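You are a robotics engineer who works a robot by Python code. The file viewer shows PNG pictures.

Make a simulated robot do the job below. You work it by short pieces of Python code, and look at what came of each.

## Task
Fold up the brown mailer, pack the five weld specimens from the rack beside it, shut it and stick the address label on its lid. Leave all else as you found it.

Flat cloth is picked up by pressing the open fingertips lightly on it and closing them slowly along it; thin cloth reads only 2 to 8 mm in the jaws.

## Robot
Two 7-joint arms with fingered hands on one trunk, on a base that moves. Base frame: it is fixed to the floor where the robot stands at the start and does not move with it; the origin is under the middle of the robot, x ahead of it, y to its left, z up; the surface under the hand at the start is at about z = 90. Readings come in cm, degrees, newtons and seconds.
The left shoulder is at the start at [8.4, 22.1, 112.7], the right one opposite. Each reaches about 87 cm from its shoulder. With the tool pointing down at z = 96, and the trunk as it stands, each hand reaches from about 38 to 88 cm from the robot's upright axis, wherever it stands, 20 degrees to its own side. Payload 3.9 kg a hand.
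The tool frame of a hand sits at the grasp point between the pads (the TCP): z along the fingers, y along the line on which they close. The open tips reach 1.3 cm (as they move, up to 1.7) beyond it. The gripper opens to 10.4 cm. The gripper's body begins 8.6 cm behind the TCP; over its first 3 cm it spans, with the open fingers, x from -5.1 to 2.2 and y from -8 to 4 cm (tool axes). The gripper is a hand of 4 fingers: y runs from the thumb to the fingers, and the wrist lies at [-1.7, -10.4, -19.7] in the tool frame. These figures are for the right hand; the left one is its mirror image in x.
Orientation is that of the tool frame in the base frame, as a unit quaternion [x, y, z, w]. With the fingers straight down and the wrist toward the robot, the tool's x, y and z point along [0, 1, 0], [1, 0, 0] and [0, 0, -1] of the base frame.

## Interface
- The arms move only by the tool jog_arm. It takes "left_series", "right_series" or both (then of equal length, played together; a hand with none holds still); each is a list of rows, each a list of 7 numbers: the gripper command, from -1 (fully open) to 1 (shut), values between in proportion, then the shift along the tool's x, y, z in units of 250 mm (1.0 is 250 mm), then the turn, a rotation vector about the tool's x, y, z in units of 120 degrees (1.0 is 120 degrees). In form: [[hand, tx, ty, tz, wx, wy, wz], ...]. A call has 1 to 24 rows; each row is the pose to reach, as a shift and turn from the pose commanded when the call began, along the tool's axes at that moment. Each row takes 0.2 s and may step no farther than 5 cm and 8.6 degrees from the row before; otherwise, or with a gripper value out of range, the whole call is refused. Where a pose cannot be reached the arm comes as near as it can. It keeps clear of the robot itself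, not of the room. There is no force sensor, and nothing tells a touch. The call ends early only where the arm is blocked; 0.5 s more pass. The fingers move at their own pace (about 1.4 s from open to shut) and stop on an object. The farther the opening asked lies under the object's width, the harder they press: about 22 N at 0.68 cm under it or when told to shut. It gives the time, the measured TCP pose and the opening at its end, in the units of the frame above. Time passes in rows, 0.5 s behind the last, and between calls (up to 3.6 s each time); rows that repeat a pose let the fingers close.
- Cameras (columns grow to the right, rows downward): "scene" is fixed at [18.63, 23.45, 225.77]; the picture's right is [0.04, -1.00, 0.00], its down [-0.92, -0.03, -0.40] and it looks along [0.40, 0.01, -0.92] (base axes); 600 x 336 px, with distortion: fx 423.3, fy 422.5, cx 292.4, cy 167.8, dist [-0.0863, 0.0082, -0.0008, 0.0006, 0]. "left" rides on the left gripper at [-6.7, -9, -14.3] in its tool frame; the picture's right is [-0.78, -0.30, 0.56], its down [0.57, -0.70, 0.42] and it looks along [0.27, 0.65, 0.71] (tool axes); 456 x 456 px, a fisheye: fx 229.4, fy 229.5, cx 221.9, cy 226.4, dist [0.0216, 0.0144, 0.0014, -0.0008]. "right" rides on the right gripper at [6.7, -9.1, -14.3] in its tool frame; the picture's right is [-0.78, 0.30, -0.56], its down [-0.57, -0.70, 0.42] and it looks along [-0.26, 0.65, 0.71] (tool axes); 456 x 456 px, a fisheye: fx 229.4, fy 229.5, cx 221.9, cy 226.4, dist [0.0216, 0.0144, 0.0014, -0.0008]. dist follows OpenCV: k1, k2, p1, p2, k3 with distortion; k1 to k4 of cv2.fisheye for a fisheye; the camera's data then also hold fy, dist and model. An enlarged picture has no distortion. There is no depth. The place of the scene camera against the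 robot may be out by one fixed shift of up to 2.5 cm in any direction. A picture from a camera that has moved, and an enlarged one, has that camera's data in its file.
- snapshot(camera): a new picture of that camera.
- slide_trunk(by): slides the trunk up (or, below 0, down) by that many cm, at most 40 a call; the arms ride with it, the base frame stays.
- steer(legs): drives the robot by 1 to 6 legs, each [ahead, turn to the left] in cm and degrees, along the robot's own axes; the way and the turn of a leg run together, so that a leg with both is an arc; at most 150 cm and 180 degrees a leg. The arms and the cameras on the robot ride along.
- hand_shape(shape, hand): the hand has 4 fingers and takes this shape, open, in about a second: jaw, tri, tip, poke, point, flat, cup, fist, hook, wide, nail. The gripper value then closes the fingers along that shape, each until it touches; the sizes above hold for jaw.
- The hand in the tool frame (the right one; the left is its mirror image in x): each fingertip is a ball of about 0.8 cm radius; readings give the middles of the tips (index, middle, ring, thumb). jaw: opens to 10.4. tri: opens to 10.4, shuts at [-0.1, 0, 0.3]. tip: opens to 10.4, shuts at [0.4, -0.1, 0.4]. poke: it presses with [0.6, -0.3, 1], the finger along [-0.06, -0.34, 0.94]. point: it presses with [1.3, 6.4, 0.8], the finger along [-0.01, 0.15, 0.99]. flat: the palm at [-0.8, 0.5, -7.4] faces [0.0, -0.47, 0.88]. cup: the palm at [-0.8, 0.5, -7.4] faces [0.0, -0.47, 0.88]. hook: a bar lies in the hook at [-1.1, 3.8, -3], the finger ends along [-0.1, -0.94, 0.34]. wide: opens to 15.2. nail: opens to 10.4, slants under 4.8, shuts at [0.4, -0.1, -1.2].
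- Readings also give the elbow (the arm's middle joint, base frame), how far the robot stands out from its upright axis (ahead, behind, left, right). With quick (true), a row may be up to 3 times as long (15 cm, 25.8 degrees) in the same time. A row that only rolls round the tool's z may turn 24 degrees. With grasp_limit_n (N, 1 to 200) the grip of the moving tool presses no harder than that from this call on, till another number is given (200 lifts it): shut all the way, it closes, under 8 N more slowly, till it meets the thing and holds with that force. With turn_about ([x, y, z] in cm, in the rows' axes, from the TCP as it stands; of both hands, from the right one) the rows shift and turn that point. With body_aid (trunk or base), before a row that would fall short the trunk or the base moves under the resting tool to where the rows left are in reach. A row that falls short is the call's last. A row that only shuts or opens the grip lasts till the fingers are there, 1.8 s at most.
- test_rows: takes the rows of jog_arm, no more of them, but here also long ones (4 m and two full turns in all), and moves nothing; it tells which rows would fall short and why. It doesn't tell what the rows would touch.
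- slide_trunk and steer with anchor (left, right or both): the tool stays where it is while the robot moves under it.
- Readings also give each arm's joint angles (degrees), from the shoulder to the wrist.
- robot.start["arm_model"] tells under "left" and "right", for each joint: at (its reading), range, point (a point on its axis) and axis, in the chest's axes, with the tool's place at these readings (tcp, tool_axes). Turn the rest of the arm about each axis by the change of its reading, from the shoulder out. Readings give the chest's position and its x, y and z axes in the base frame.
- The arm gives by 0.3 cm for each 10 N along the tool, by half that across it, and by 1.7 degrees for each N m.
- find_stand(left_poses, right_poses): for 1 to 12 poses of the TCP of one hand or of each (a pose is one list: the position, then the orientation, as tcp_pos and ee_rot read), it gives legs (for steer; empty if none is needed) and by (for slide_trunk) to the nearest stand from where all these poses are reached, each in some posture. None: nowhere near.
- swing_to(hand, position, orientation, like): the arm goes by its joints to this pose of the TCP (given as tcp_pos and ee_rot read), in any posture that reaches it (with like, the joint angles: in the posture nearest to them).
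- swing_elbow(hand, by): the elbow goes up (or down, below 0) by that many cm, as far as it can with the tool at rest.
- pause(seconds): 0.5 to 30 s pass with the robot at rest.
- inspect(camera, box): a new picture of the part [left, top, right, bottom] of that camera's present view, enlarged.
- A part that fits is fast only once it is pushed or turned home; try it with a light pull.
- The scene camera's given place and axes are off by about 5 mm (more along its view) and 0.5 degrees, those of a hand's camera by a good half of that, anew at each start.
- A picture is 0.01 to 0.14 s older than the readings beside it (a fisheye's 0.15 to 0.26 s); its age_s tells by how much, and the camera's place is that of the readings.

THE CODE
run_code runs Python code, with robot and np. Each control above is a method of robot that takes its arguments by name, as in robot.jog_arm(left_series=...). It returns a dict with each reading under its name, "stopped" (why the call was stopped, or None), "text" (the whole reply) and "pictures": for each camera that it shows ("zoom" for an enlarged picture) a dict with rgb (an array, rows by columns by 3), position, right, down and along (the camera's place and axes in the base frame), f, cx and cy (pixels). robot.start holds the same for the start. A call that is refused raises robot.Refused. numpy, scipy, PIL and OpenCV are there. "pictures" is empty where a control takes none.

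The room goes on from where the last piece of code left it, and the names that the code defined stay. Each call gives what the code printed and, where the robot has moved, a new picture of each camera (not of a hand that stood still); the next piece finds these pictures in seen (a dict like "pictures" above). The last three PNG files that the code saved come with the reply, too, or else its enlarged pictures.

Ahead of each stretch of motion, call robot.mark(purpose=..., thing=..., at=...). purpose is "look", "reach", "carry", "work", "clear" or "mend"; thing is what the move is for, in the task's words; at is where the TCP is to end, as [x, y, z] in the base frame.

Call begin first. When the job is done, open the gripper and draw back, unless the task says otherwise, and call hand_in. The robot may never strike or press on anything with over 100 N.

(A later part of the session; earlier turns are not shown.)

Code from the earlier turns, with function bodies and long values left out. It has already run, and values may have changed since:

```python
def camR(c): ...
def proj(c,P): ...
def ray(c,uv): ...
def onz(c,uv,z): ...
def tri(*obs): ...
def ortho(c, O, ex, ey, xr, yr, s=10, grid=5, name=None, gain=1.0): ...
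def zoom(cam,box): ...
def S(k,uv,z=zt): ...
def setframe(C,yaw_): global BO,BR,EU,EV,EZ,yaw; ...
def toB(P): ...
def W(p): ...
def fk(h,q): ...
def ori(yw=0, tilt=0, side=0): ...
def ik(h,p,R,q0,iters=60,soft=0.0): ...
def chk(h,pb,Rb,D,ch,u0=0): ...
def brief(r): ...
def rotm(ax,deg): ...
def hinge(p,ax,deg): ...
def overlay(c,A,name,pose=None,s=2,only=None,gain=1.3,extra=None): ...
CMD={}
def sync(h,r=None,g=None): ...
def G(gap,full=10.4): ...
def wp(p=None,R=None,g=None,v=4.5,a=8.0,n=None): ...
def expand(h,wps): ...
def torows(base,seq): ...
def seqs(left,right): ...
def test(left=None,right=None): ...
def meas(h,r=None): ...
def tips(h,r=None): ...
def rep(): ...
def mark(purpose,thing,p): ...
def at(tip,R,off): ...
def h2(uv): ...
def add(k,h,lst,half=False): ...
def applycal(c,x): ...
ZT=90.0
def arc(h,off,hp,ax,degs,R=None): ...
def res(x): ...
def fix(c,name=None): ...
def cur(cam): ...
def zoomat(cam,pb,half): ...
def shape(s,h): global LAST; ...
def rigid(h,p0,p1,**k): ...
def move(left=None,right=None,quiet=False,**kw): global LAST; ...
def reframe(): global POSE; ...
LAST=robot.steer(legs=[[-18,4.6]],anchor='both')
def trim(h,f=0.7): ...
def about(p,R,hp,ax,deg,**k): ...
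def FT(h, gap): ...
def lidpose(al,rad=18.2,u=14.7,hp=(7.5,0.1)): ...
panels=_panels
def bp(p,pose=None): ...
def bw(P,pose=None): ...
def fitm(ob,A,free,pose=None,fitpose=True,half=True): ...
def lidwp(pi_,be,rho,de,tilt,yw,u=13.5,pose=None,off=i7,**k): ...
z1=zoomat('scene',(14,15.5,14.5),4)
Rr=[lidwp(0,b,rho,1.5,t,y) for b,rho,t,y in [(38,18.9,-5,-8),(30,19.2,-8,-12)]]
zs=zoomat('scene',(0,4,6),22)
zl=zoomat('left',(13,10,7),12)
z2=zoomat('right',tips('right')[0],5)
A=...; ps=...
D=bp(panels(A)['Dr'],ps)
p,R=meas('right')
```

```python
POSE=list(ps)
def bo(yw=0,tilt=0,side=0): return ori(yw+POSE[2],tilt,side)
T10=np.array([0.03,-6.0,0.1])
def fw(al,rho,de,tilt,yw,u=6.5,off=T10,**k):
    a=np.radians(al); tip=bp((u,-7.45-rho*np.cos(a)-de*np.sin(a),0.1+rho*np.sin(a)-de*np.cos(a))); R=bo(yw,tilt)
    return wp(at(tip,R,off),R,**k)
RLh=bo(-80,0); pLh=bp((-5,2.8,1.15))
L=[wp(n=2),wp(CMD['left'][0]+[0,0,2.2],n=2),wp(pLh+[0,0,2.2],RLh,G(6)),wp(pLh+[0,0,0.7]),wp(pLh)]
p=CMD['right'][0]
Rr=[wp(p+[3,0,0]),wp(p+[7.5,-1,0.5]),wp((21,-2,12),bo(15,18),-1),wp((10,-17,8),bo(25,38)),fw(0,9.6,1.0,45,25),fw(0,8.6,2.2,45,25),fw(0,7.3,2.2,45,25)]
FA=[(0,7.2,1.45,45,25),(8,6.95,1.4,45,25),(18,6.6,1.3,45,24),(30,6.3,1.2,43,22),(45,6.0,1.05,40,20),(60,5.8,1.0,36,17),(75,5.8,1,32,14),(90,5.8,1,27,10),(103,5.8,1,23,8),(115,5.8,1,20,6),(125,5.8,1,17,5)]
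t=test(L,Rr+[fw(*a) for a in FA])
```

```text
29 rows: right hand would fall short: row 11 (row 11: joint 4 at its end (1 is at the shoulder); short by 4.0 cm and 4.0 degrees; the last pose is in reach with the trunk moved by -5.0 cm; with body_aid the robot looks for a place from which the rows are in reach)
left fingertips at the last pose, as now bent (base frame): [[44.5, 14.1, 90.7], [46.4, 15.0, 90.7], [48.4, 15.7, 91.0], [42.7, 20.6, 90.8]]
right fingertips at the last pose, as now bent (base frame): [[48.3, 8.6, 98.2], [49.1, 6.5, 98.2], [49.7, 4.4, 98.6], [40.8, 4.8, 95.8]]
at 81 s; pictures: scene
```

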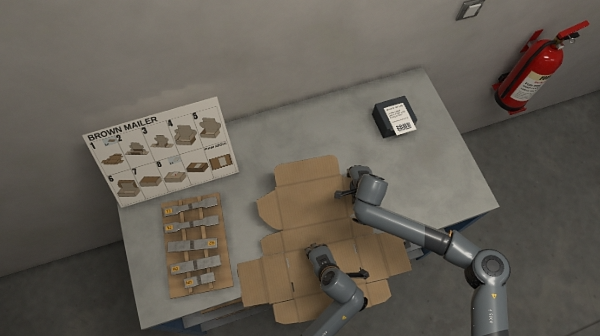

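```python
def tochest(p,R,dz=0,dx=0):
    C=np.array(LAST['chest axes']).T; c=np.array(LAST['chest position'])+[0,0,dz]
    return C.T@(W(np.array(p)+[0,0,ZT])-c)-[dx,0,0], C.T@BR@R
def follow(h,wps,dz=0,dx=0,show=False,q=None):
    q=np.array(LAST[h+'_joint angles'] if q is None else q,float); out=[]
    for p,R,g in expand(h,wps):
        pc,Rc=tochest(p,R,dz,dx); q,err,m=ik(h,pc,Rc,q,14,0.15); out.append(round(m) if err<0.3 else -round(err,1))
        if show: print(np.round(q).astype(int),round(err,2))
    return out
print(np.array(fk('right',LAST['right_joint angles'])[0]),tochest(*meas('right'))[0])
for dz in (0,6,12):
    print(dz,follow('right',Rr+[fw(*a) for a in FA],dz))
print('back 6',follow('right',Rr+[fw(*a) for a in FA],0,-6))
```

```text
[ 71.77 -18.73 -23.29] [ 71.74 -18.61 -23.21]
0 [45, 46, 46, 45, 33, 23, 15, 9, 5, 2, 0, np.float64(-1.8), np.float64(-1.9), 2, 7, 13, 15, 17, 15, 14, 12, 9, 7, 6, 6, 8, 11, 13, 16]
6 [50, 51, 52, 48, 36, 27, 20, 15, 12, 10, 9, 9, 9, 13, 18, 24, 27, 28, 27, 25, 23, 20, 18, 16, 15, 16, 18, 20, 22]
12 [56, 56, 57, 53, 42, 33, 27, 23, 21, 20, 19, 20, 21, 25, 31, 36, 40, 41, 39, 37, 35, 32, 29, 27, 26, 26, 27, 29, 31]
back 6 [49, 49, 49, 53, 48, 37, 27, 20, 15, 12, 9, 7, 6, 9, 13, 18, 21, 23, 22, 20, 18, 16, 15, 14, 15, 17, 20, 23, 26]
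at 81 s; pictures: none, as the robot has not moved
```

```python
def trunk(by,anchor=None):
    global LAST
    z0=LAST['chest position'][2]
    LAST=robot.slide_trunk(by=by,anchor=anchor) if anchor else robot.slide_trunk(by=by)
    for h in CMD:
        if not(anchor in (h,'both')): CMD[h][0]=CMD[h][0]+[0,0,by]
    print('trunk',z0,LAST['chest position'],LAST['stopped'])
p=CMD['right'][0]
mark('reach','brown mailer: front wall',fw(0,7.3,2.2,45,25)['p'])
move(None,[wp(p+[3,0.3,0]),wp(p+[7,0,0.5])],quiet=True)
trunk(7); trim('left'); trim('right'); rep()
L=[wp(pLh+[0,0,2.5],RLh,G(6)),wp(pLh+[0,0,0.7]),wp(pLh)]
Rr=[wp((19,-3,14),bo(15,18),-1),wp((10,-16,8),bo(25,38)),fw(0,9.6,1.0,45,25),fw(0,8.6,2.2,45,25),fw(0,7.3,2.2,45,25)]
t=test(L,Rr+[fw(*a) for a in FA])
if 'every row' in t['text']:
    move(L,Rr)
    z2=zoomat('right',tips('right')[3],8); overlay(z2,A,'b.png',gain=1.6,extra=[W(t+[0,0,ZT]) for t in tips('right')])
```

```text
trunk 122.88 [-7.59, -4.28, 129.94] None
t 83.6
 left p[-2.2  -2.52  8.15] err[ 0.01  0.03 -0.  ] rot[-0.09  0.01 -0.03] gap 5.01 q[31, 12, -49, 102, 2, -94, 60]
    tool tips [[-1.03, 3.19, 0.45], [1.09, 3.34, 0.4], [3.13, 3.33, 0.06], [-0.08, -3.25, 0.33]]
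    box tips [[-1.33, 0.68, 7.52], [-3.46, 0.73, 7.56], [-5.49, 0.63, 7.9], [-1.96, -5.78, 8.01]]
 right p[21.2  15.38 16.83] err[-0.07  0.05 -0.04] rot[-0.06 -0.01  0.08] gap 6.81 q[71, 57, -72, 82, 62, -68, 64]
    tool tips [[1.11, 4.3, 0.36], [-1.07, 4.32, 0.42], [-3.29, 4.33, 0.08], [0.01, -4.38, 0.3]]
    box tips [[21.52, 19.72, 15.86], [23.58, 19.02, 15.8], [25.7, 18.36, 16.14], [19.77, 11.24, 17.16]]
25 rows: every row is in reach
left fingertips at the last pose, as now bent (base frame): [[44.4, 14.2, 90.8], [46.4, 15.0, 90.8], [48.3, 15.7, 91.1], [42.7, 20.6, 90.9]]
right fingertips at the last pose, as now bent (base frame): [[48.2, 8.7, 98.3], [49.0, 6.6, 98.3], [49.5, 4.5, 98.7], [40.7, 5.0, 95.8]]
t 86.9
 left p[-6.39 -0.19  1.51] err[0.09 0.03 0.35] rot[ 0.08 -0.24 -0.02] gap 5.87 q[40, 30, -44, 88, 73, -68, -43]
    tool tips [[-1.0, 3.66, 0.43], [1.07, 3.77, 0.35], [3.29, 3.72, 0.17], [0.0, -3.91, 0.3]]
    box tips [[-2.69, -1.01, 1.09], [-2.68, 1.06, 1.18], [-2.84, 3.28, 1.36], [-10.3, -0.39, 1.19]]
 right p[  1.51 -15.24   2.17] err[-0.07 -0.01 -0.03] rot[ 0.26 -0.19  0.17] gap 9.53 q[12, 56, -78, 114, -76, -57, 119]
    tool tips [[1.2, 5.72, 0.28], [-1.14, 5.95, 0.32], [-3.54, 5.92, -0.03], [0.04, -5.97, 0.12]]
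    box tips [[-0.96, -11.6, 6.03], [1.21, -10.69, 6.17], [3.57, -10.21, 6.41], [2.77, -19.17, -2.15]]
at 87 s; pictures: scene, right, left, b.png
```

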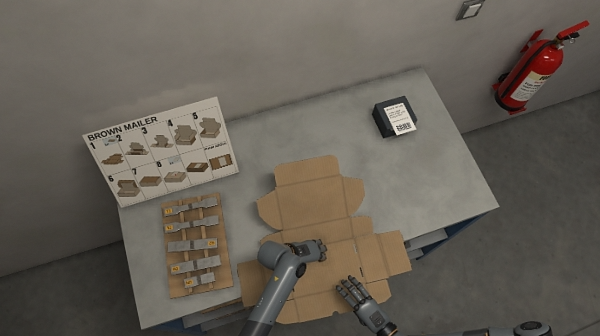

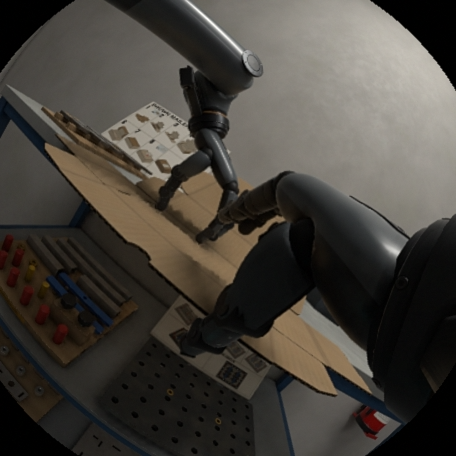

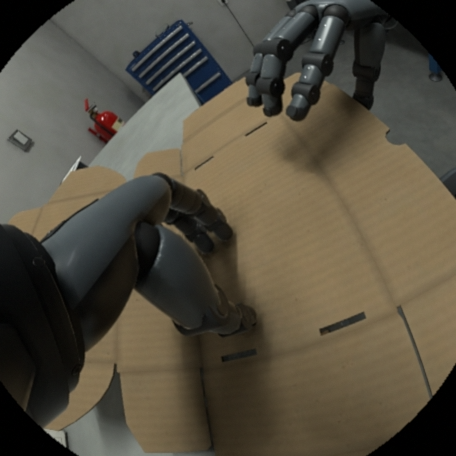

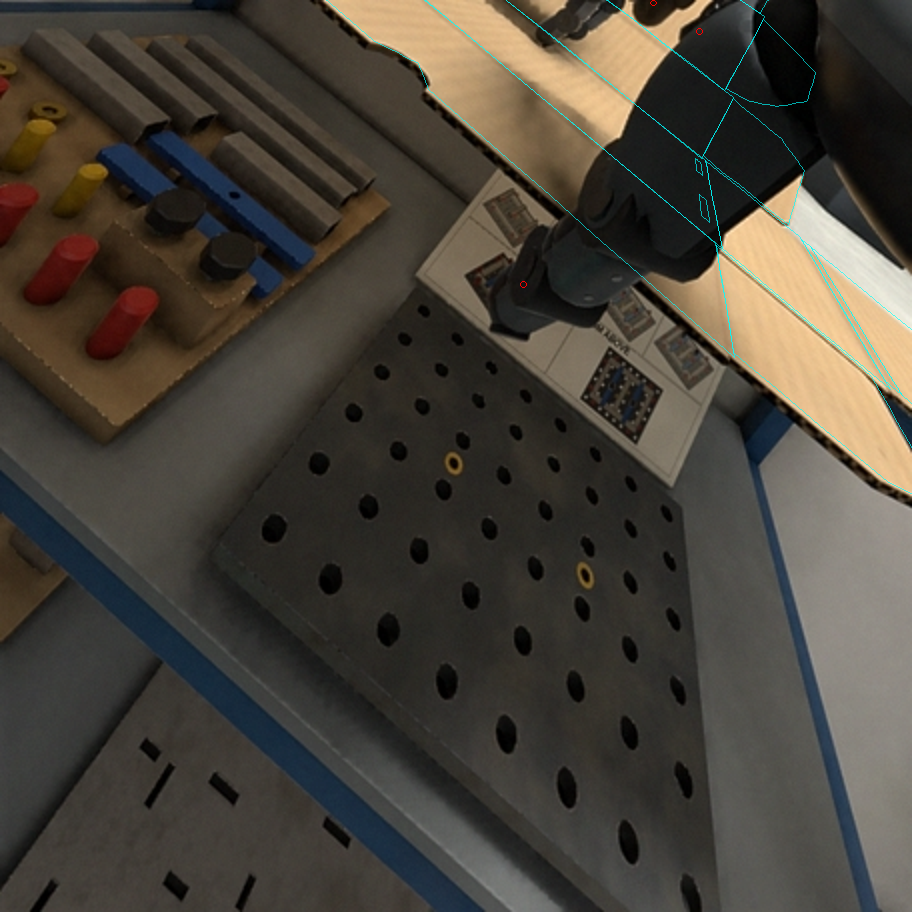

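```python
mark('work','brown mailer: front wall',fw(*FA[-1])['p'])
move([wp(pLh-[0,0,0.2])],[fw(*a) for a in FA])
A['F']=125
zl=zoomat('left',bp((3,-5,4)),13); overlay(zl,A,'a.png',gain=1.5)
move(None,[fw(*a) for a in [(112,5.8,1,20,6),(97,5.8,1,24,8),(82,5.8,1,28,10),(68,5.8,1,31,12)]],quiet=True)
A['F']=80
zl2=zoomat('left',bp((3,-7,4)),13); overlay(zl2,A,'b.png',gain=1.5)
zs=zoomat('scene',(0,-4,4),18); overlay(zs,A,'c.png')
```

```text
t 89.8
 left p[-6.21 -0.13  1.51] err[0.27 0.1  0.55] rot[ 0.23 -0.04 -0.27] gap 5.5 q[40, 30, -44, 88, 73, -68, -43]
    tool tips [[-0.99, 3.45, 0.33], [1.1, 3.74, 0.27], [3.29, 3.72, 0.17], [0.18, -3.65, 0.16]]
    box tips [[-2.72, -0.96, 1.18], [-2.52, 1.14, 1.25], [-2.64, 3.33, 1.36], [-9.86, -0.11, 1.35]]
 right p[ 4.14 -3.65  7.24] err[-0.16  0.06 -0.08] rot[ 0.27 -0.26  0.06] gap 10.29 q[26, 46, -63, 121, -10, -76, 82]
    tool tips [[1.2, 5.72, 0.28], [-1.14, 5.95, 0.32], [-3.54, 5.92, -0.03], [0.04, -5.97, 0.12]]
    box tips [[3.13, 1.94, 8.67], [5.48, 2.09, 8.71], [7.87, 1.87, 9.04], [3.91, -9.31, 5.35]]
at 91 s; pictures: scene, right, left, a.png, b.png, c.png
```

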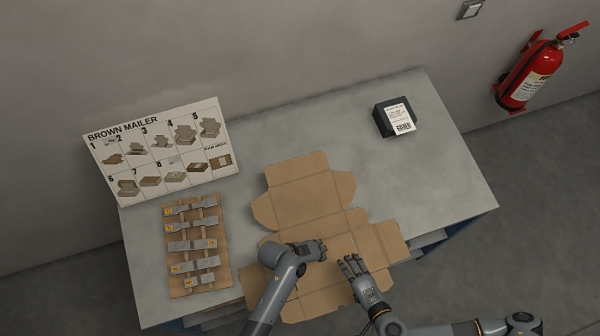

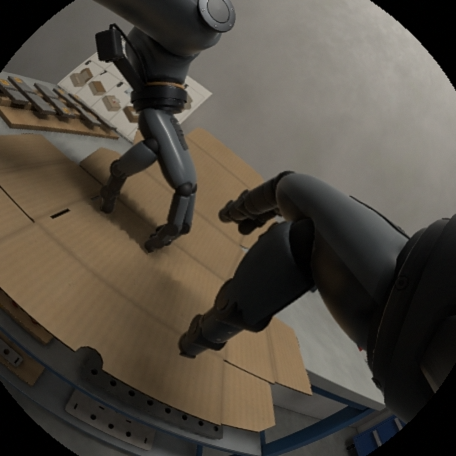

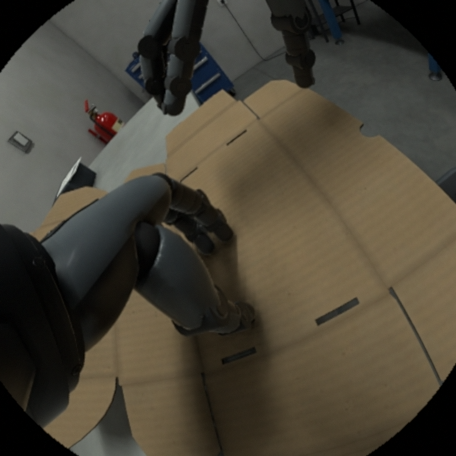

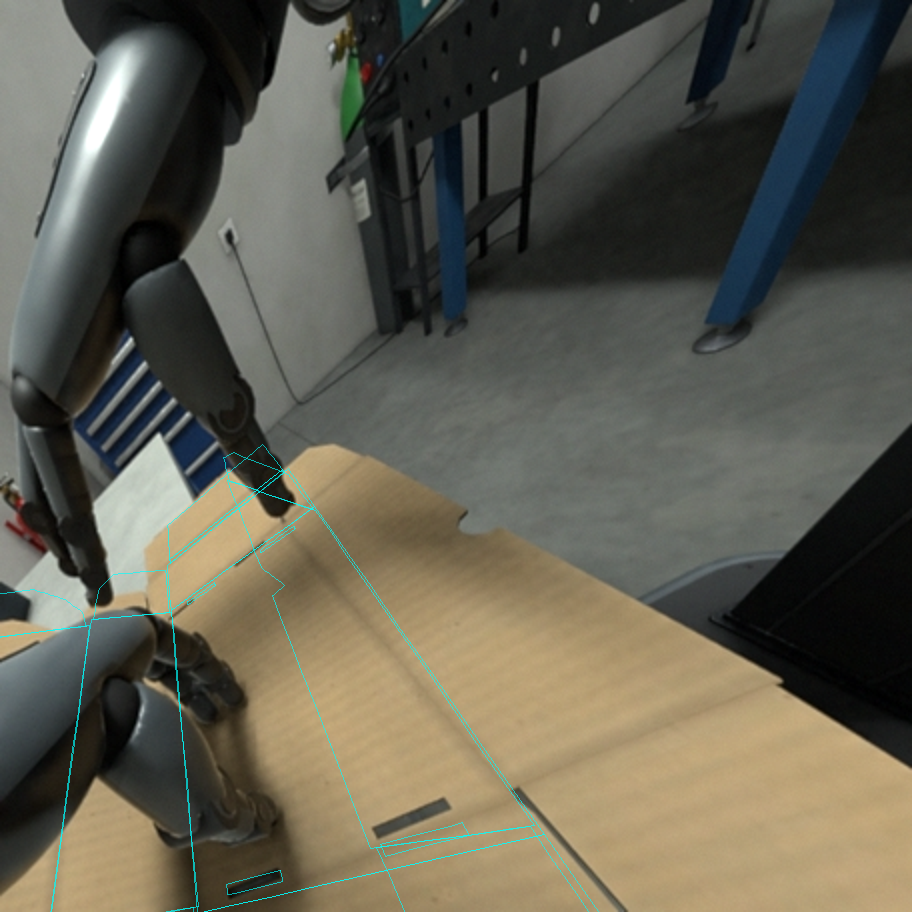

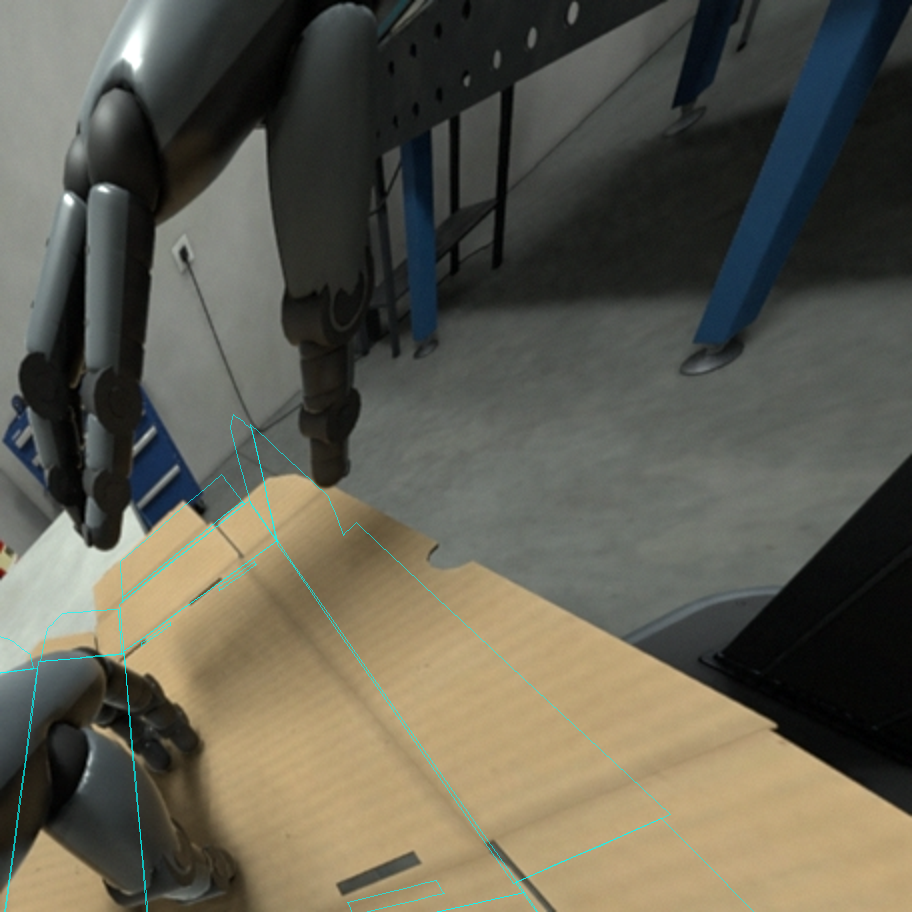

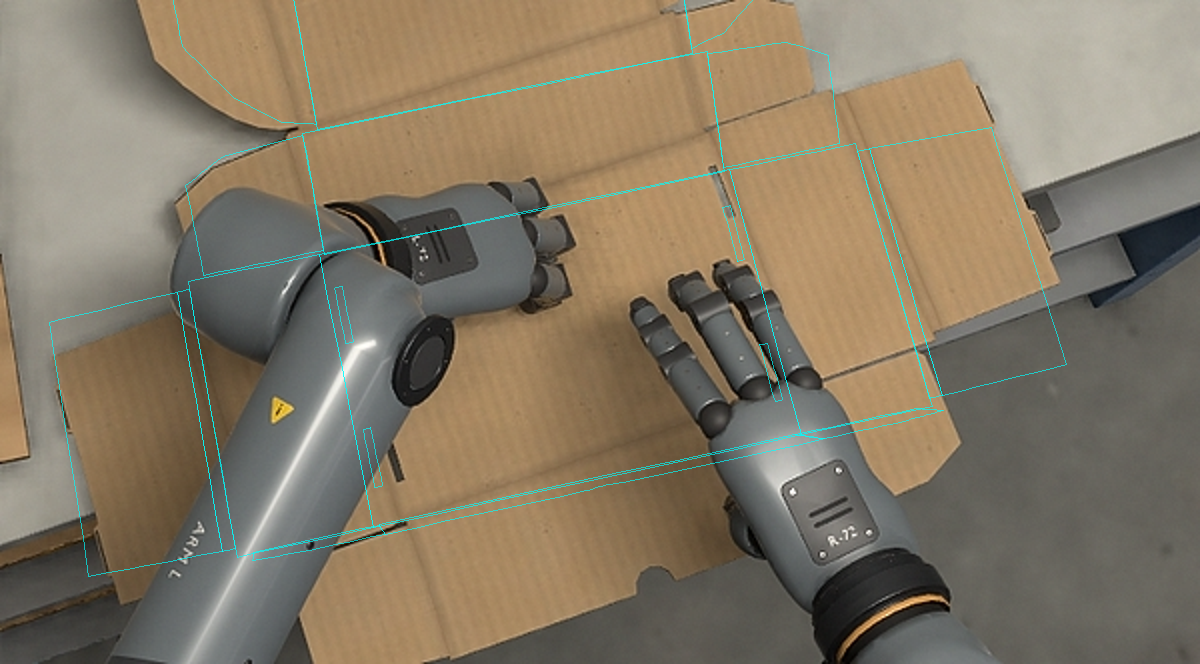

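```python
POSE,A=fitm([(zs,'slotr1',None,(720,190)),(zs,'Ir',2,(963,59)),(zs,'Ir',1,(1059,283)),(zs,'Il',2,(55,356)),(zs,'Il',1,(122,604)),(zs,'F',3,(678,581)),(zs,'F',5,(638,593)),(zs,'EFr',2,(961,441)),(zs,'Dl',3,(153,57)),(zs,'EBl',2,(175,202)),(zl2,'F',3,(431,541)),(zl2,'F',5,(473,562)),(zl2,'F',6,(778,725)),(zl2,'slotl-1',None,(378,873))],{'B':36,'L':-2.7,'F':5},['B','F'],pose=[-1.8,-2.5,-1])
FA=[(0,5.2,2.2,66,25),(9,5.1,1.75,66,25),(19,5.0,1.3,66,24),(30,5.0,1.05,63,22),(44,5.0,1.0,57,20),(58,5.0,1.0,50,17),(72,5.0,1,43,14),(86,5.0,1,36,10),(100,5.0,1,29,8),(113,5.0,1,23,6),(125,5.0,1,18,5)]
Rr=[fw(45,9.0,1.0,45,18),fw(0,10,0.5,58,25),fw(0,8.2,2.9,66,25),fw(0,5.3,2.9,66,25,v=1.6)]
print(follow('right',Rr+[fw(*a) for a in FA]))
t=test(None,Rr+[fw(*a) for a in FA])
```

```text
pose [-1.17 -2.42 -0.56] {'B': 28.8, 'F': 0.5} res [0.1  0.17 0.1  0.12 0.05 0.13 0.06 0.12 0.14 0.15 0.28 0.13 0.15 0.11]
[15, 16, 16, 24, 32, 24, 23, 22, 23, 25, 27, 32, 30, 26, 22, 21, 21, 20, 22, 24]
20 rows: every row is in reach
right fingertips at the last pose, as now bent (base frame): [[50.6, 9.7, 98.3], [51.9, 7.7, 98.3], [52.7, 5.5, 98.7], [41.0, 3.8, 94.9]]
at 91 s; pictures: scene
```

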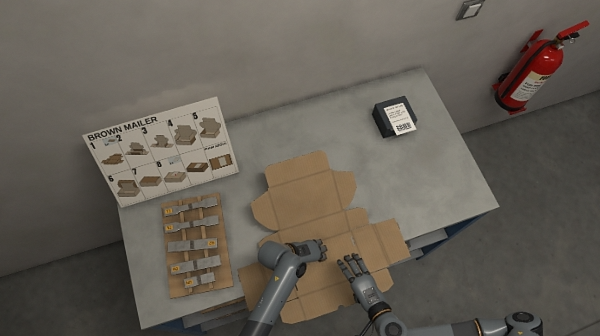

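```python
mark('mend','brown mailer: front wall',Rr[-1]['p'])
move(None,Rr+[fw(*a) for a in FA[:5]])
A['F']=44
zl=zoomat('left',bp((3,-9,3)),11); overlay(zl,A,'a.png',gain=1.5,extra=[W(t+[0,0,ZT]) for t in tips('right')])
```

```text
t 94.2
 left p[-6.17  0.11  1.76] err[0.31 0.33 0.8 ] rot[ 0.19 -0.26 -0.13] gap 5.57 q[40, 30, -44, 88, 74, -68, -43]
    tool tips [[-1.02, 3.61, 0.3], [1.11, 3.67, 0.4], [3.29, 3.72, 0.17], [0.01, -3.78, 0.15]]
    box tips [[-2.51, -0.74, 1.47], [-2.56, 1.39, 1.38], [-2.61, 3.57, 1.62], [-9.95, -0.07, 1.59]]
 right p[  4.09 -11.32   7.84] err[-0.14 -0.01 -0.12] rot[ 0.5   0.04 -0.16] gap 9.55 q[11, 61, -70, 113, -87, -55, 132]
    tool tips [[1.2, 5.72, 0.28], [-1.14, 5.95, 0.32], [-3.54, 5.92, -0.03], [0.04, -5.97, 0.12]]
    box tips [[1.86, -8.59, 12.51], [4.01, -7.67, 12.69], [6.38, -7.17, 12.86], [5.09, -14.26, 2.74]]
at 94 s; pictures: scene, right, a.png
```

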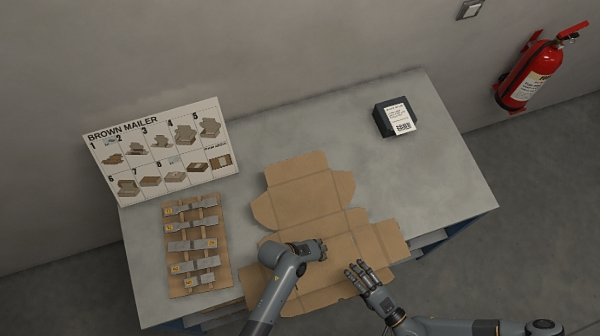

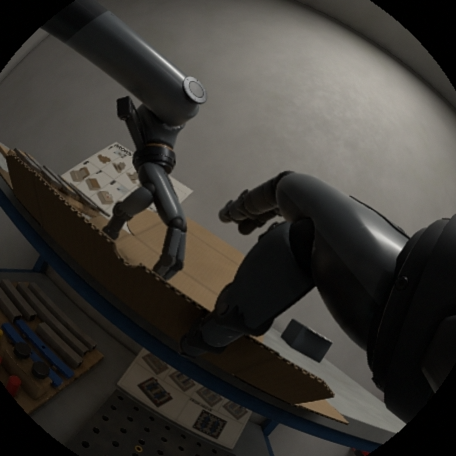

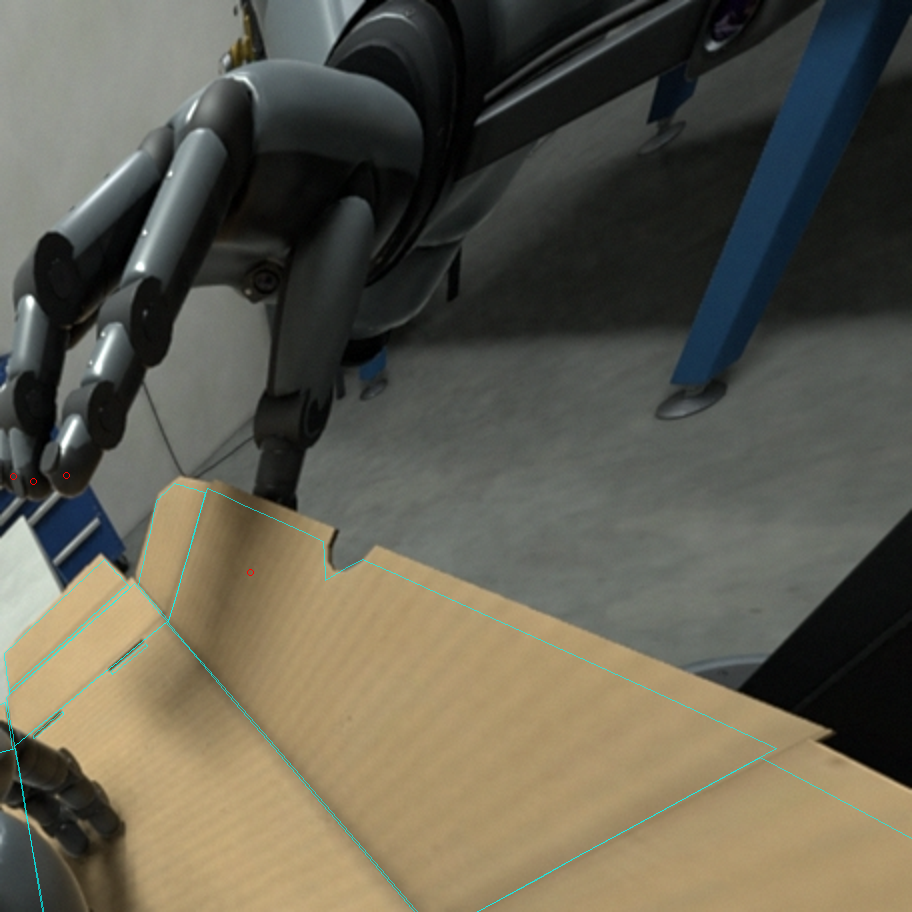

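```python
mark('work','brown mailer: front wall',fw(*FA[-1])['p'])
move(None,[fw(*a) for a in FA[5:]])
A['F']=125
zl=zoomat('left',bp((1,-5,4)),11); overlay(zl,A,'a.png',gain=1.5)
move(None,[fw(*a) for a in [(110,5.2,1,22,6),(93,5.4,1,27,8),(76,5.5,1,32,10),(60,5.5,1,38,12)]])
A['F']=75
zl2=zoomat('left',bp((1,-7,4)),11); overlay(zl2,A,'b.png',gain=1.5)
zs=zoomat('scene',(0,-2,4),20); overlay(zs,A,'c.png')
```

```text
t 96.3
 left p[-6.47  0.03  1.51] err[0.01 0.25 0.55] rot[ 0.64 -0.33 -0.13] gap 5.63 q[40, 30, -44, 88, 73, -67, -43]
    tool tips [[-0.96, 3.74, 0.41], [1.11, 3.67, 0.4], [3.29, 3.72, 0.17], [0.11, -3.69, 0.27]]
    box tips [[-2.68, -0.75, 1.11], [-2.85, 1.32, 1.15], [-2.91, 3.49, 1.4], [-10.16, -0.04, 1.22]]
 right p[ 4.75 -2.44  6.97] err[-0.16 -0.17  0.21] rot[-0.3  -0.46  0.17] gap 9.42 q[28, 52, -64, 120, -8, -66, 80]
    tool tips [[1.2, 5.72, 0.28], [-1.14, 5.95, 0.32], [-3.54, 5.92, -0.03], [0.01, -5.7, 0.17]]
    box tips [[3.1, 2.98, 8.43], [5.41, 3.39, 8.48], [7.81, 3.45, 8.82], [5.19, -7.81, 5.08]]
t 98.5
 left p[-6.46  0.01  1.51] err[0.02 0.24 0.55] rot[ 0.53 -0.32 -0.13] gap 5.62 q[40, 30, -44, 88, 73, -67, -43]
    tool tips [[-0.96, 3.74, 0.41], [1.11, 3.67, 0.4], [3.29, 3.72, 0.17], [0.1, -3.76, 0.22]]
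    box tips [[-2.68, -0.76, 1.11], [-2.85, 1.3, 1.14], [-2.91, 3.48, 1.39], [-10.22, -0.06, 1.27]]
 right p[ 4.09 -9.07  8.14] err[-0.28 -0.01 -0.03] rot[ 0.34 -0.09  0.  ] gap 9.59 q[13, 58, -67, 124, -50, -56, 100]
    tool tips [[1.2, 5.72, 0.28], [-1.14, 5.95, 0.32], [-3.54, 5.92, -0.03], [0.11, -5.9, 0.23]]
    box tips [[1.98, -4.74, 11.46], [4.23, -4.07, 11.58], [6.63, -3.83, 11.84], [4.88, -13.49, 4.3]]
at 99 s; pictures: scene, right, a.png, b.png, c.png
```

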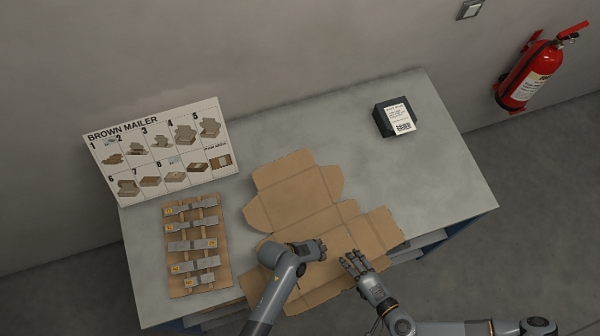

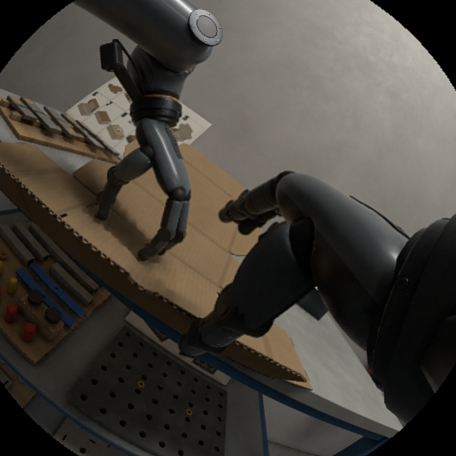

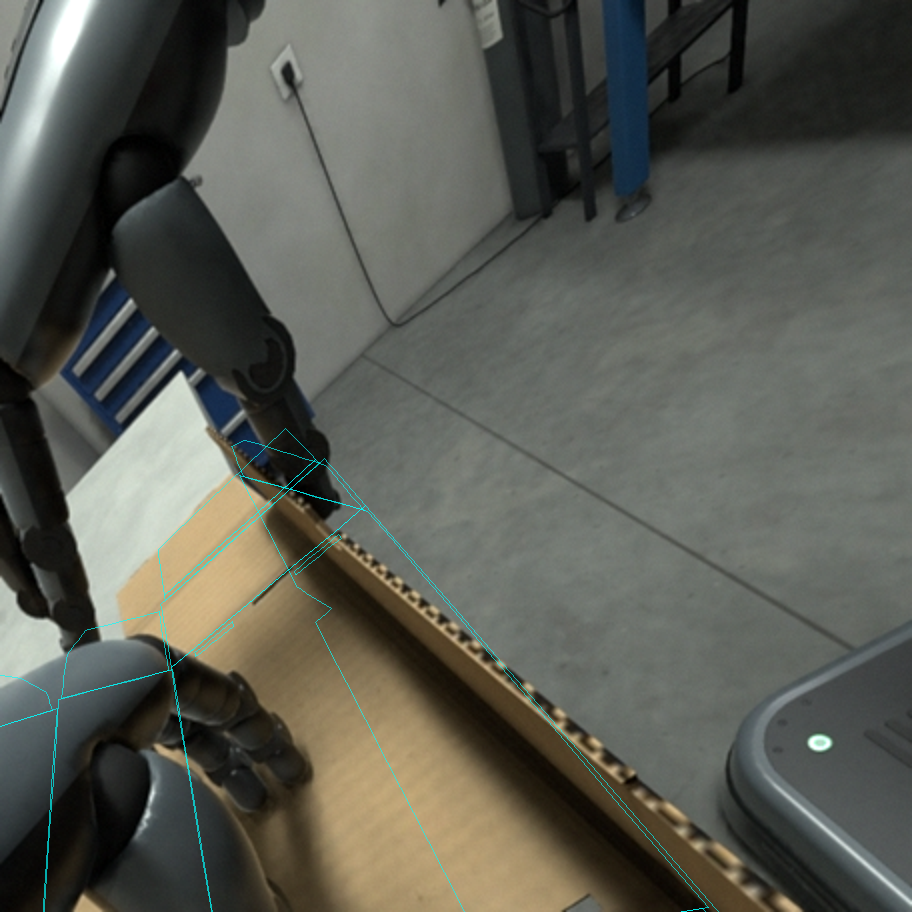

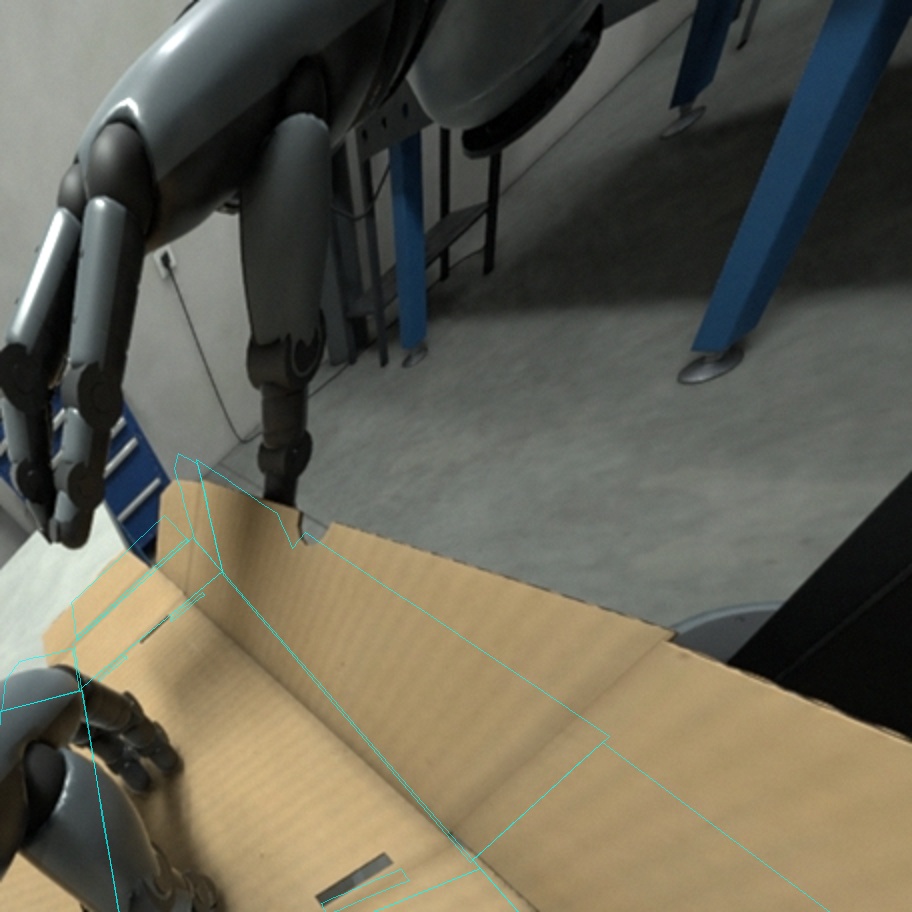

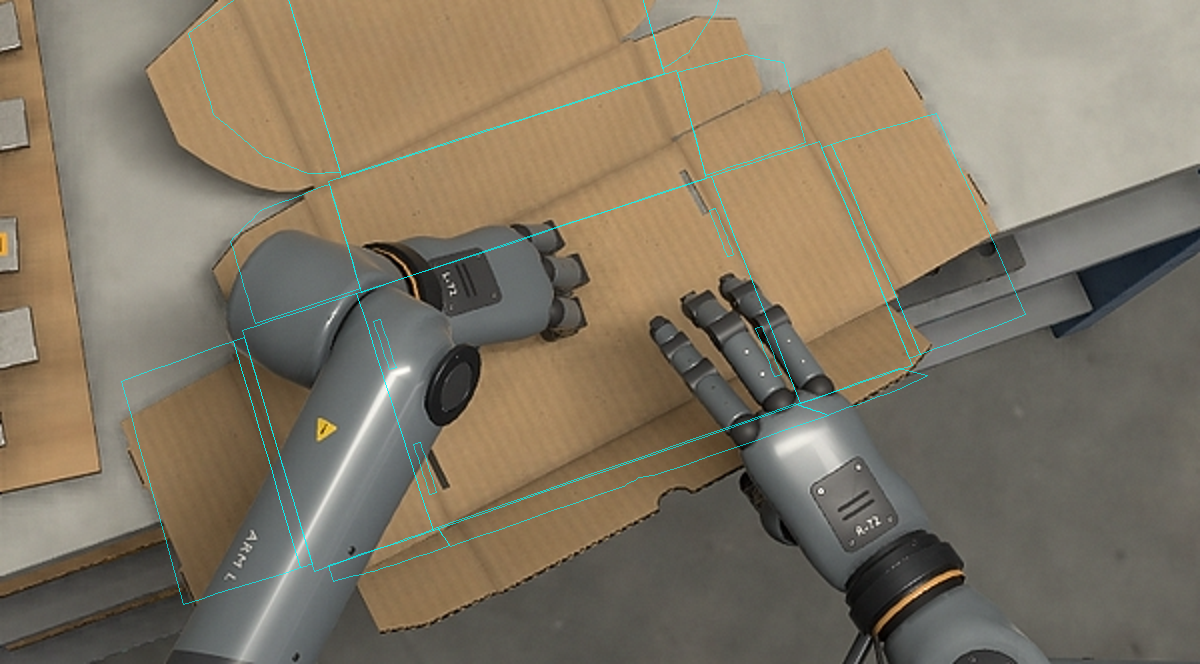

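```python
POSE,A=fitm([(zs,'slotr1',None,(694,192)),(zs,'slotl-1',None,(437,469)),(zs,'Ir',2,(887,47)),(zs,'Ir',1,(998,233)),(zs,'Il',2,(122,422)),(zs,'F',3,(697,493)),(zs,'F',5,(659,510)),(zs,'EFr',2,(930,347)),(zs,'Dl',4,(146,71)),(zs,'EBl',2,(213,270)),(zl2,'F',3,(299,509)),(zl2,'F',5,(333,522)),(zl2,'F',6,(676,631)),(zl2,'slotl-1',None,(354,880))],{'B':30,'L':-2.7,'F':50},['B','F'],pose=[-1.5,-1.2,7])
_,A2=fitm([(zl,'F',6,(632,777)),(zl,'EFr',3,(210,428))],dict(A,F=105),['F'],fitpose=False)
Fp=bp(panels(A)['F']); n=np.cross(Fp[1]-Fp[0],Fp[2]-Fp[0]); n/=np.linalg.norm(n); t=tips('right')[3]; print('thumb off the wall',(t-Fp[0])@n, 'radius',(t-Fp[0])@((Fp[2]-Fp[1])/np.linalg.norm(Fp[2]-Fp[1])))
overlay(zs,A,'c.png'); overlay(zl2,A,'b.png'); overlay(zl,A2,'a.png')
```

```text
pose [-1.19 -1.    7.39] {'B': 33.5, 'F': 47.3} res [0.06 0.18 0.02 0.11 0.1  0.25 0.01 0.18 0.   0.02 0.15 0.05 0.08 0.18]
pose [-1.19 -1.    7.39] {'F': 95.9} res [0.09 0.13]
thumb off the wall 1.4056633276594994 radius 6.919231717923762
at 99 s; pictures: c.png, b.png, a.png
```

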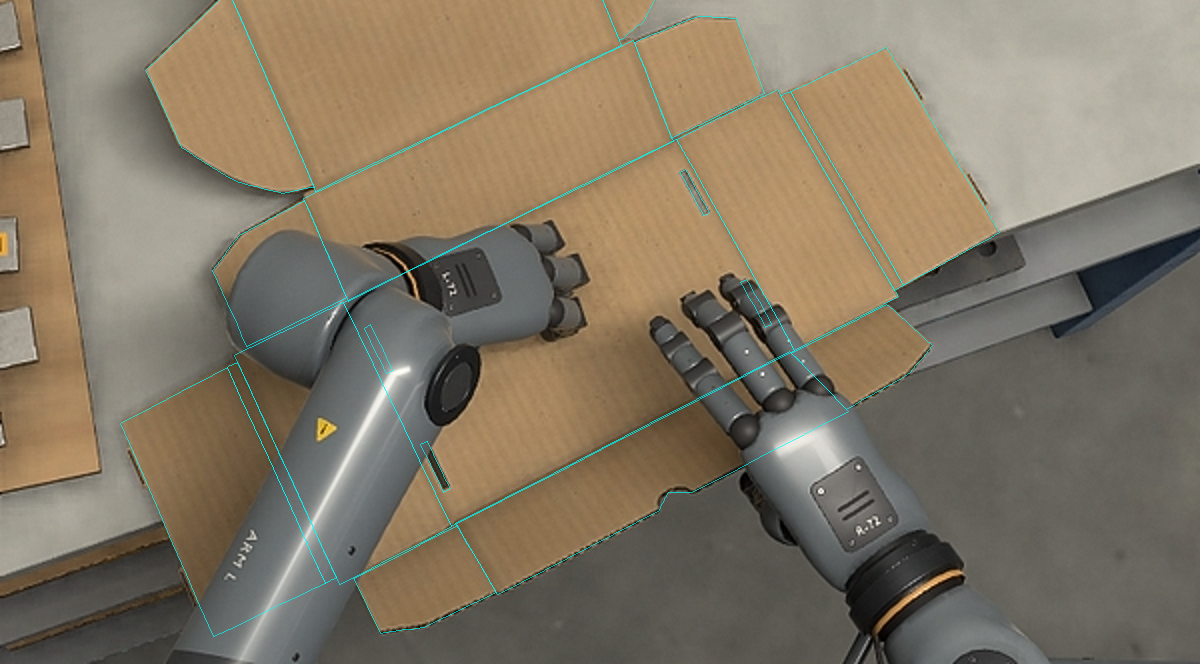

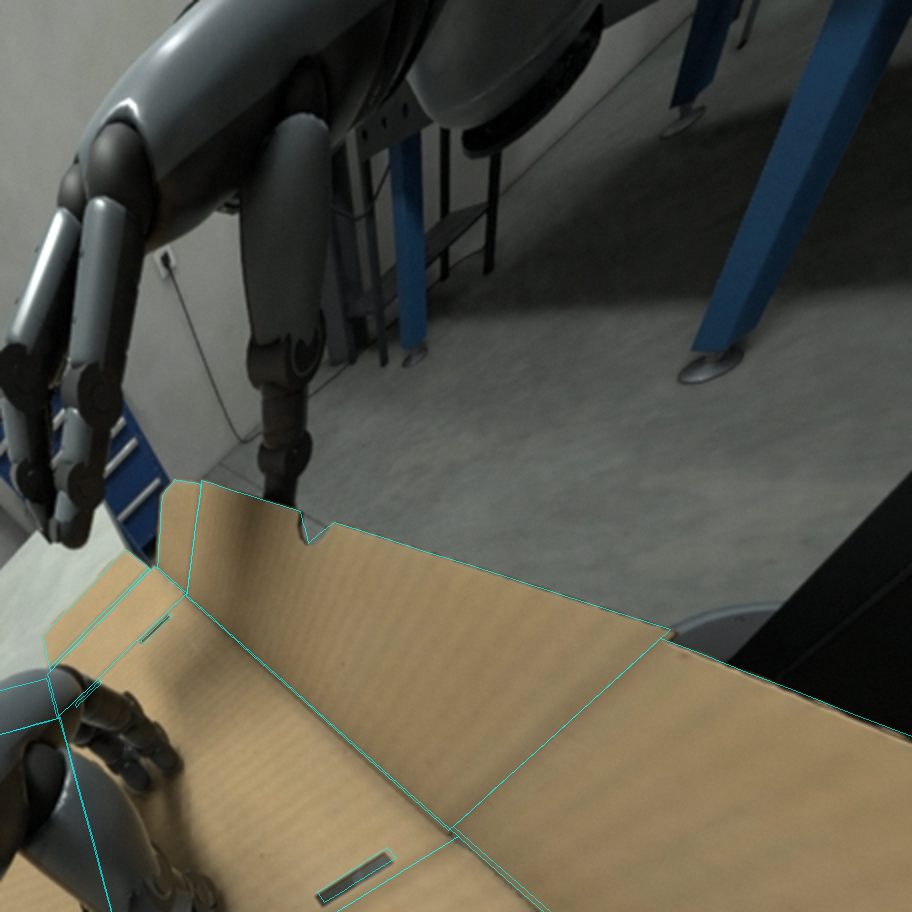

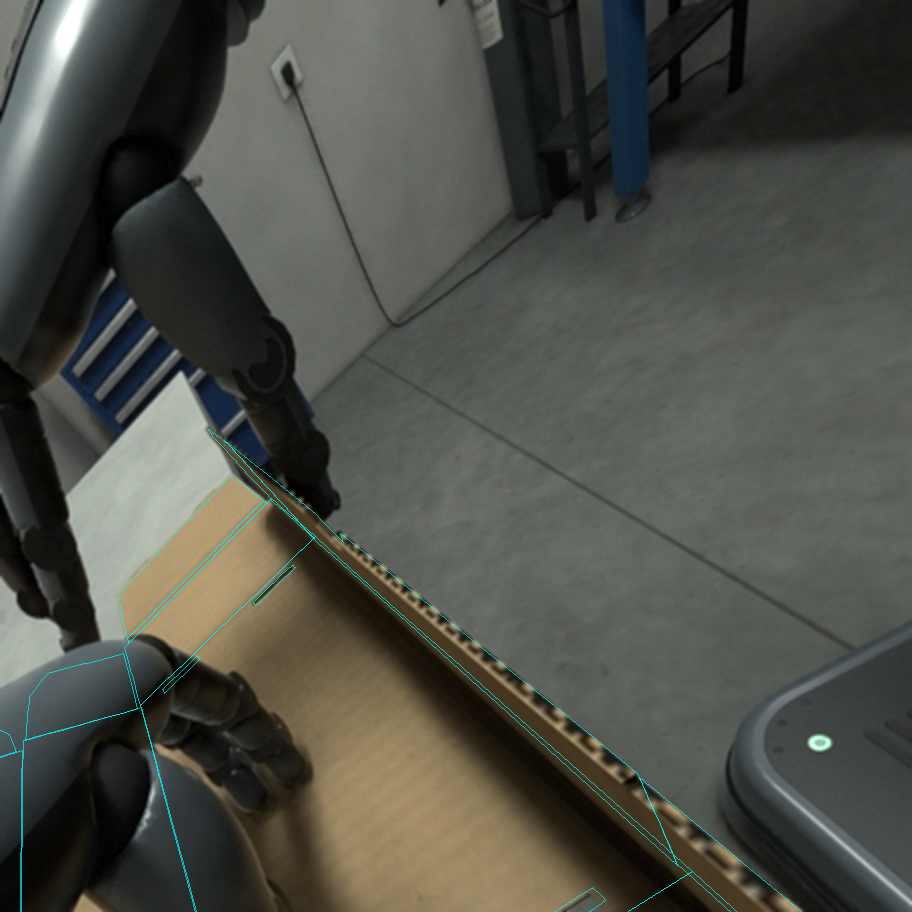

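```python
z2=zoomat('right',tips('right')[3]+[0,0.5,0.5],3.5); overlay(z2,None,'b.png',gain=3.0)
z1=zoomat('left',tips('right')[3]+[0,0.5,0.5],3.5); overlay(z1,None,'a.png',gain=2.0)
z3=zoomat('scene',tips('right')[3]+[0,0.5,0.5],4); overlay(z3,None,'c.png',gain=2.0)
```

```text
at 103 s; pictures: b.png, a.png, c.png
```

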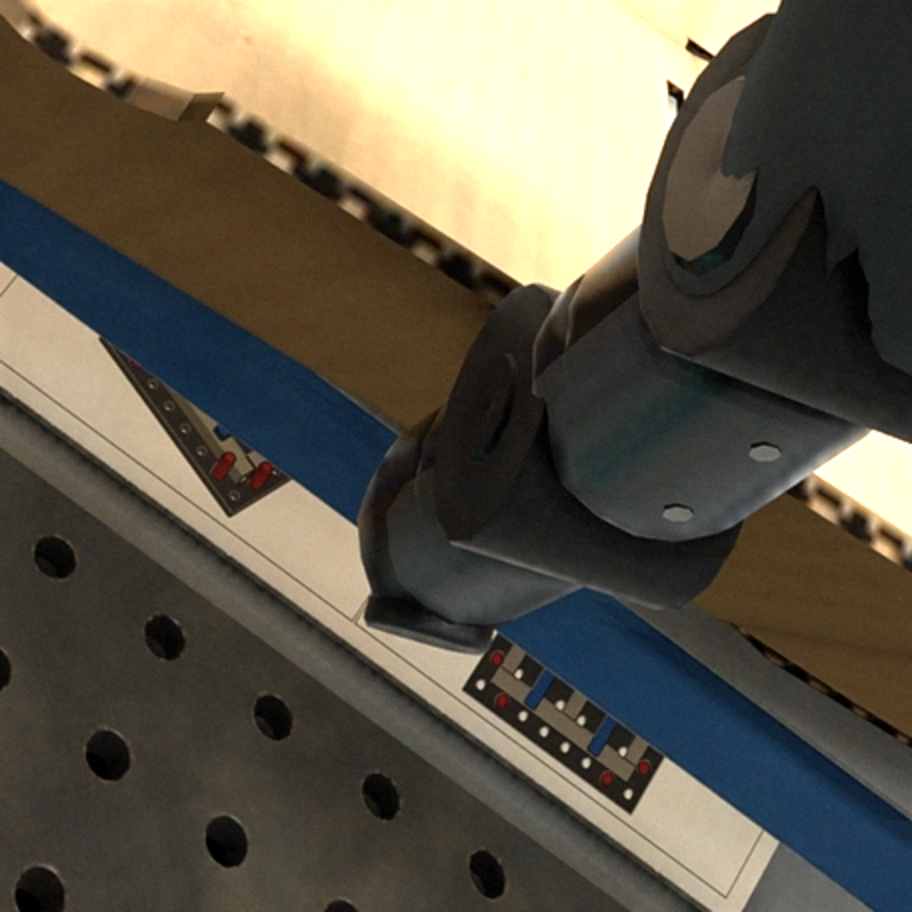

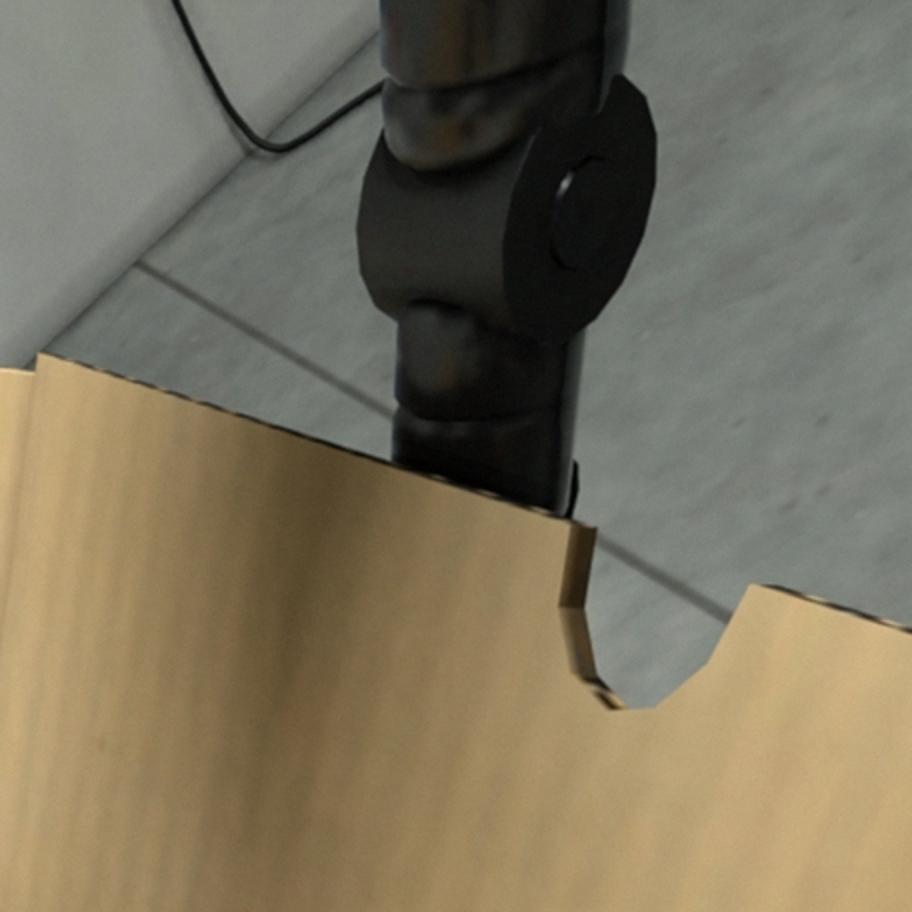

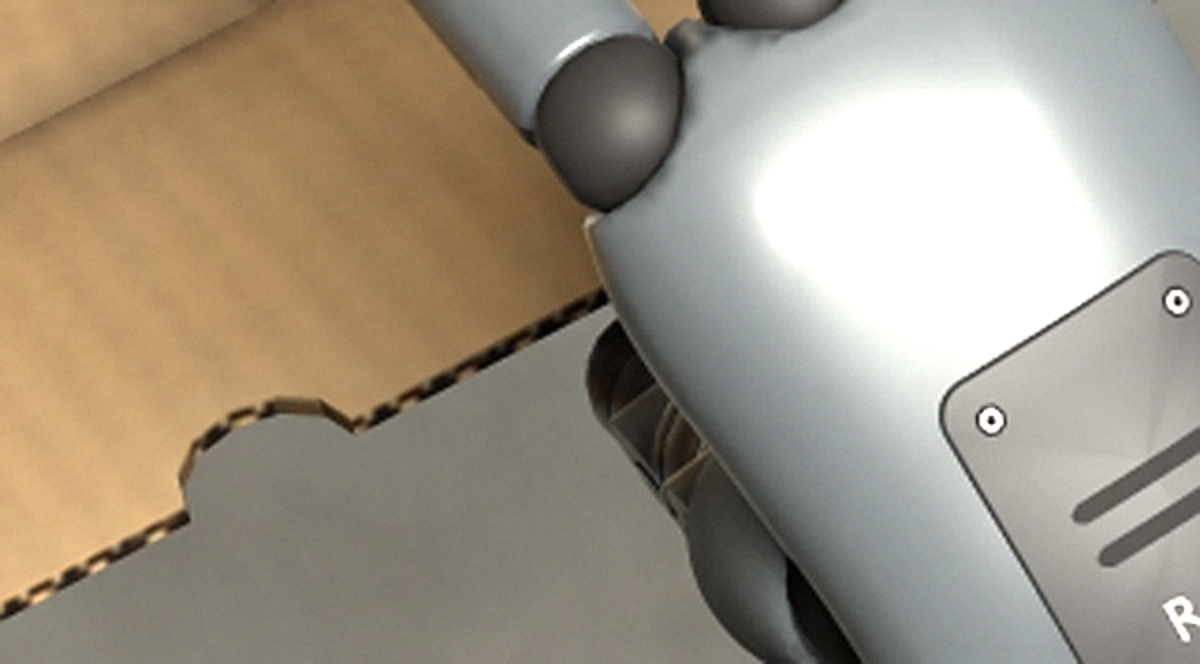

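```python
trim('right')
pp=bp((4.5,-7.5,4.6))
Rr=[wp(bp((5.5,-8.6,5.6)),bo(8,27),n=2),wp(bp((4.5,-7.9,4.6)),bo(2,14),G(8),n=2),wp(pp,bo(0,3),G(2),n=4),wp(g=1)]
mark('work','brown mailer: front wall',pp)
move(None,Rr,grasp_limit_n=12)
A['F']=90
zl=zoomat('left',bp((1,-6,4)),11); overlay(zl,A,'a.png',gain=1.5)
```

```text
t 106.8
 left p[-6.46  0.01  1.51] err[0.02 0.24 0.55] rot[ 0.53 -0.32 -0.13] gap 5.62 q[40, 30, -44, 88, 73, -67, -43]
    tool tips [[-0.96, 3.74, 0.41], [1.11, 3.67, 0.4], [3.29, 3.72, 0.17], [0.1, -3.76, 0.22]]
    box tips [[-2.68, -0.76, 1.11], [-2.85, 1.3, 1.14], [-2.91, 3.48, 1.39], [-10.22, -0.06, 1.27]]
 right p[ 4.33 -7.95  4.74] err[ 0.05 -0.03  0.1 ] rot[ 0.41 -0.06 -0.02] gap 0.13 q[31, 55, -67, 127, 9, -71, 77]
    tool tips [[0.58, -0.28, 0.16], [-1.14, -0.23, 0.12], [-2.88, 0.04, -0.04], [-0.03, -1.8, 0.18]]
    box tips [[3.79, -8.29, 4.56], [5.49, -8.02, 4.61], [7.18, -7.54, 4.79], [4.59, -9.72, 4.45]]
at 107 s; pictures: scene, right, a.png
```

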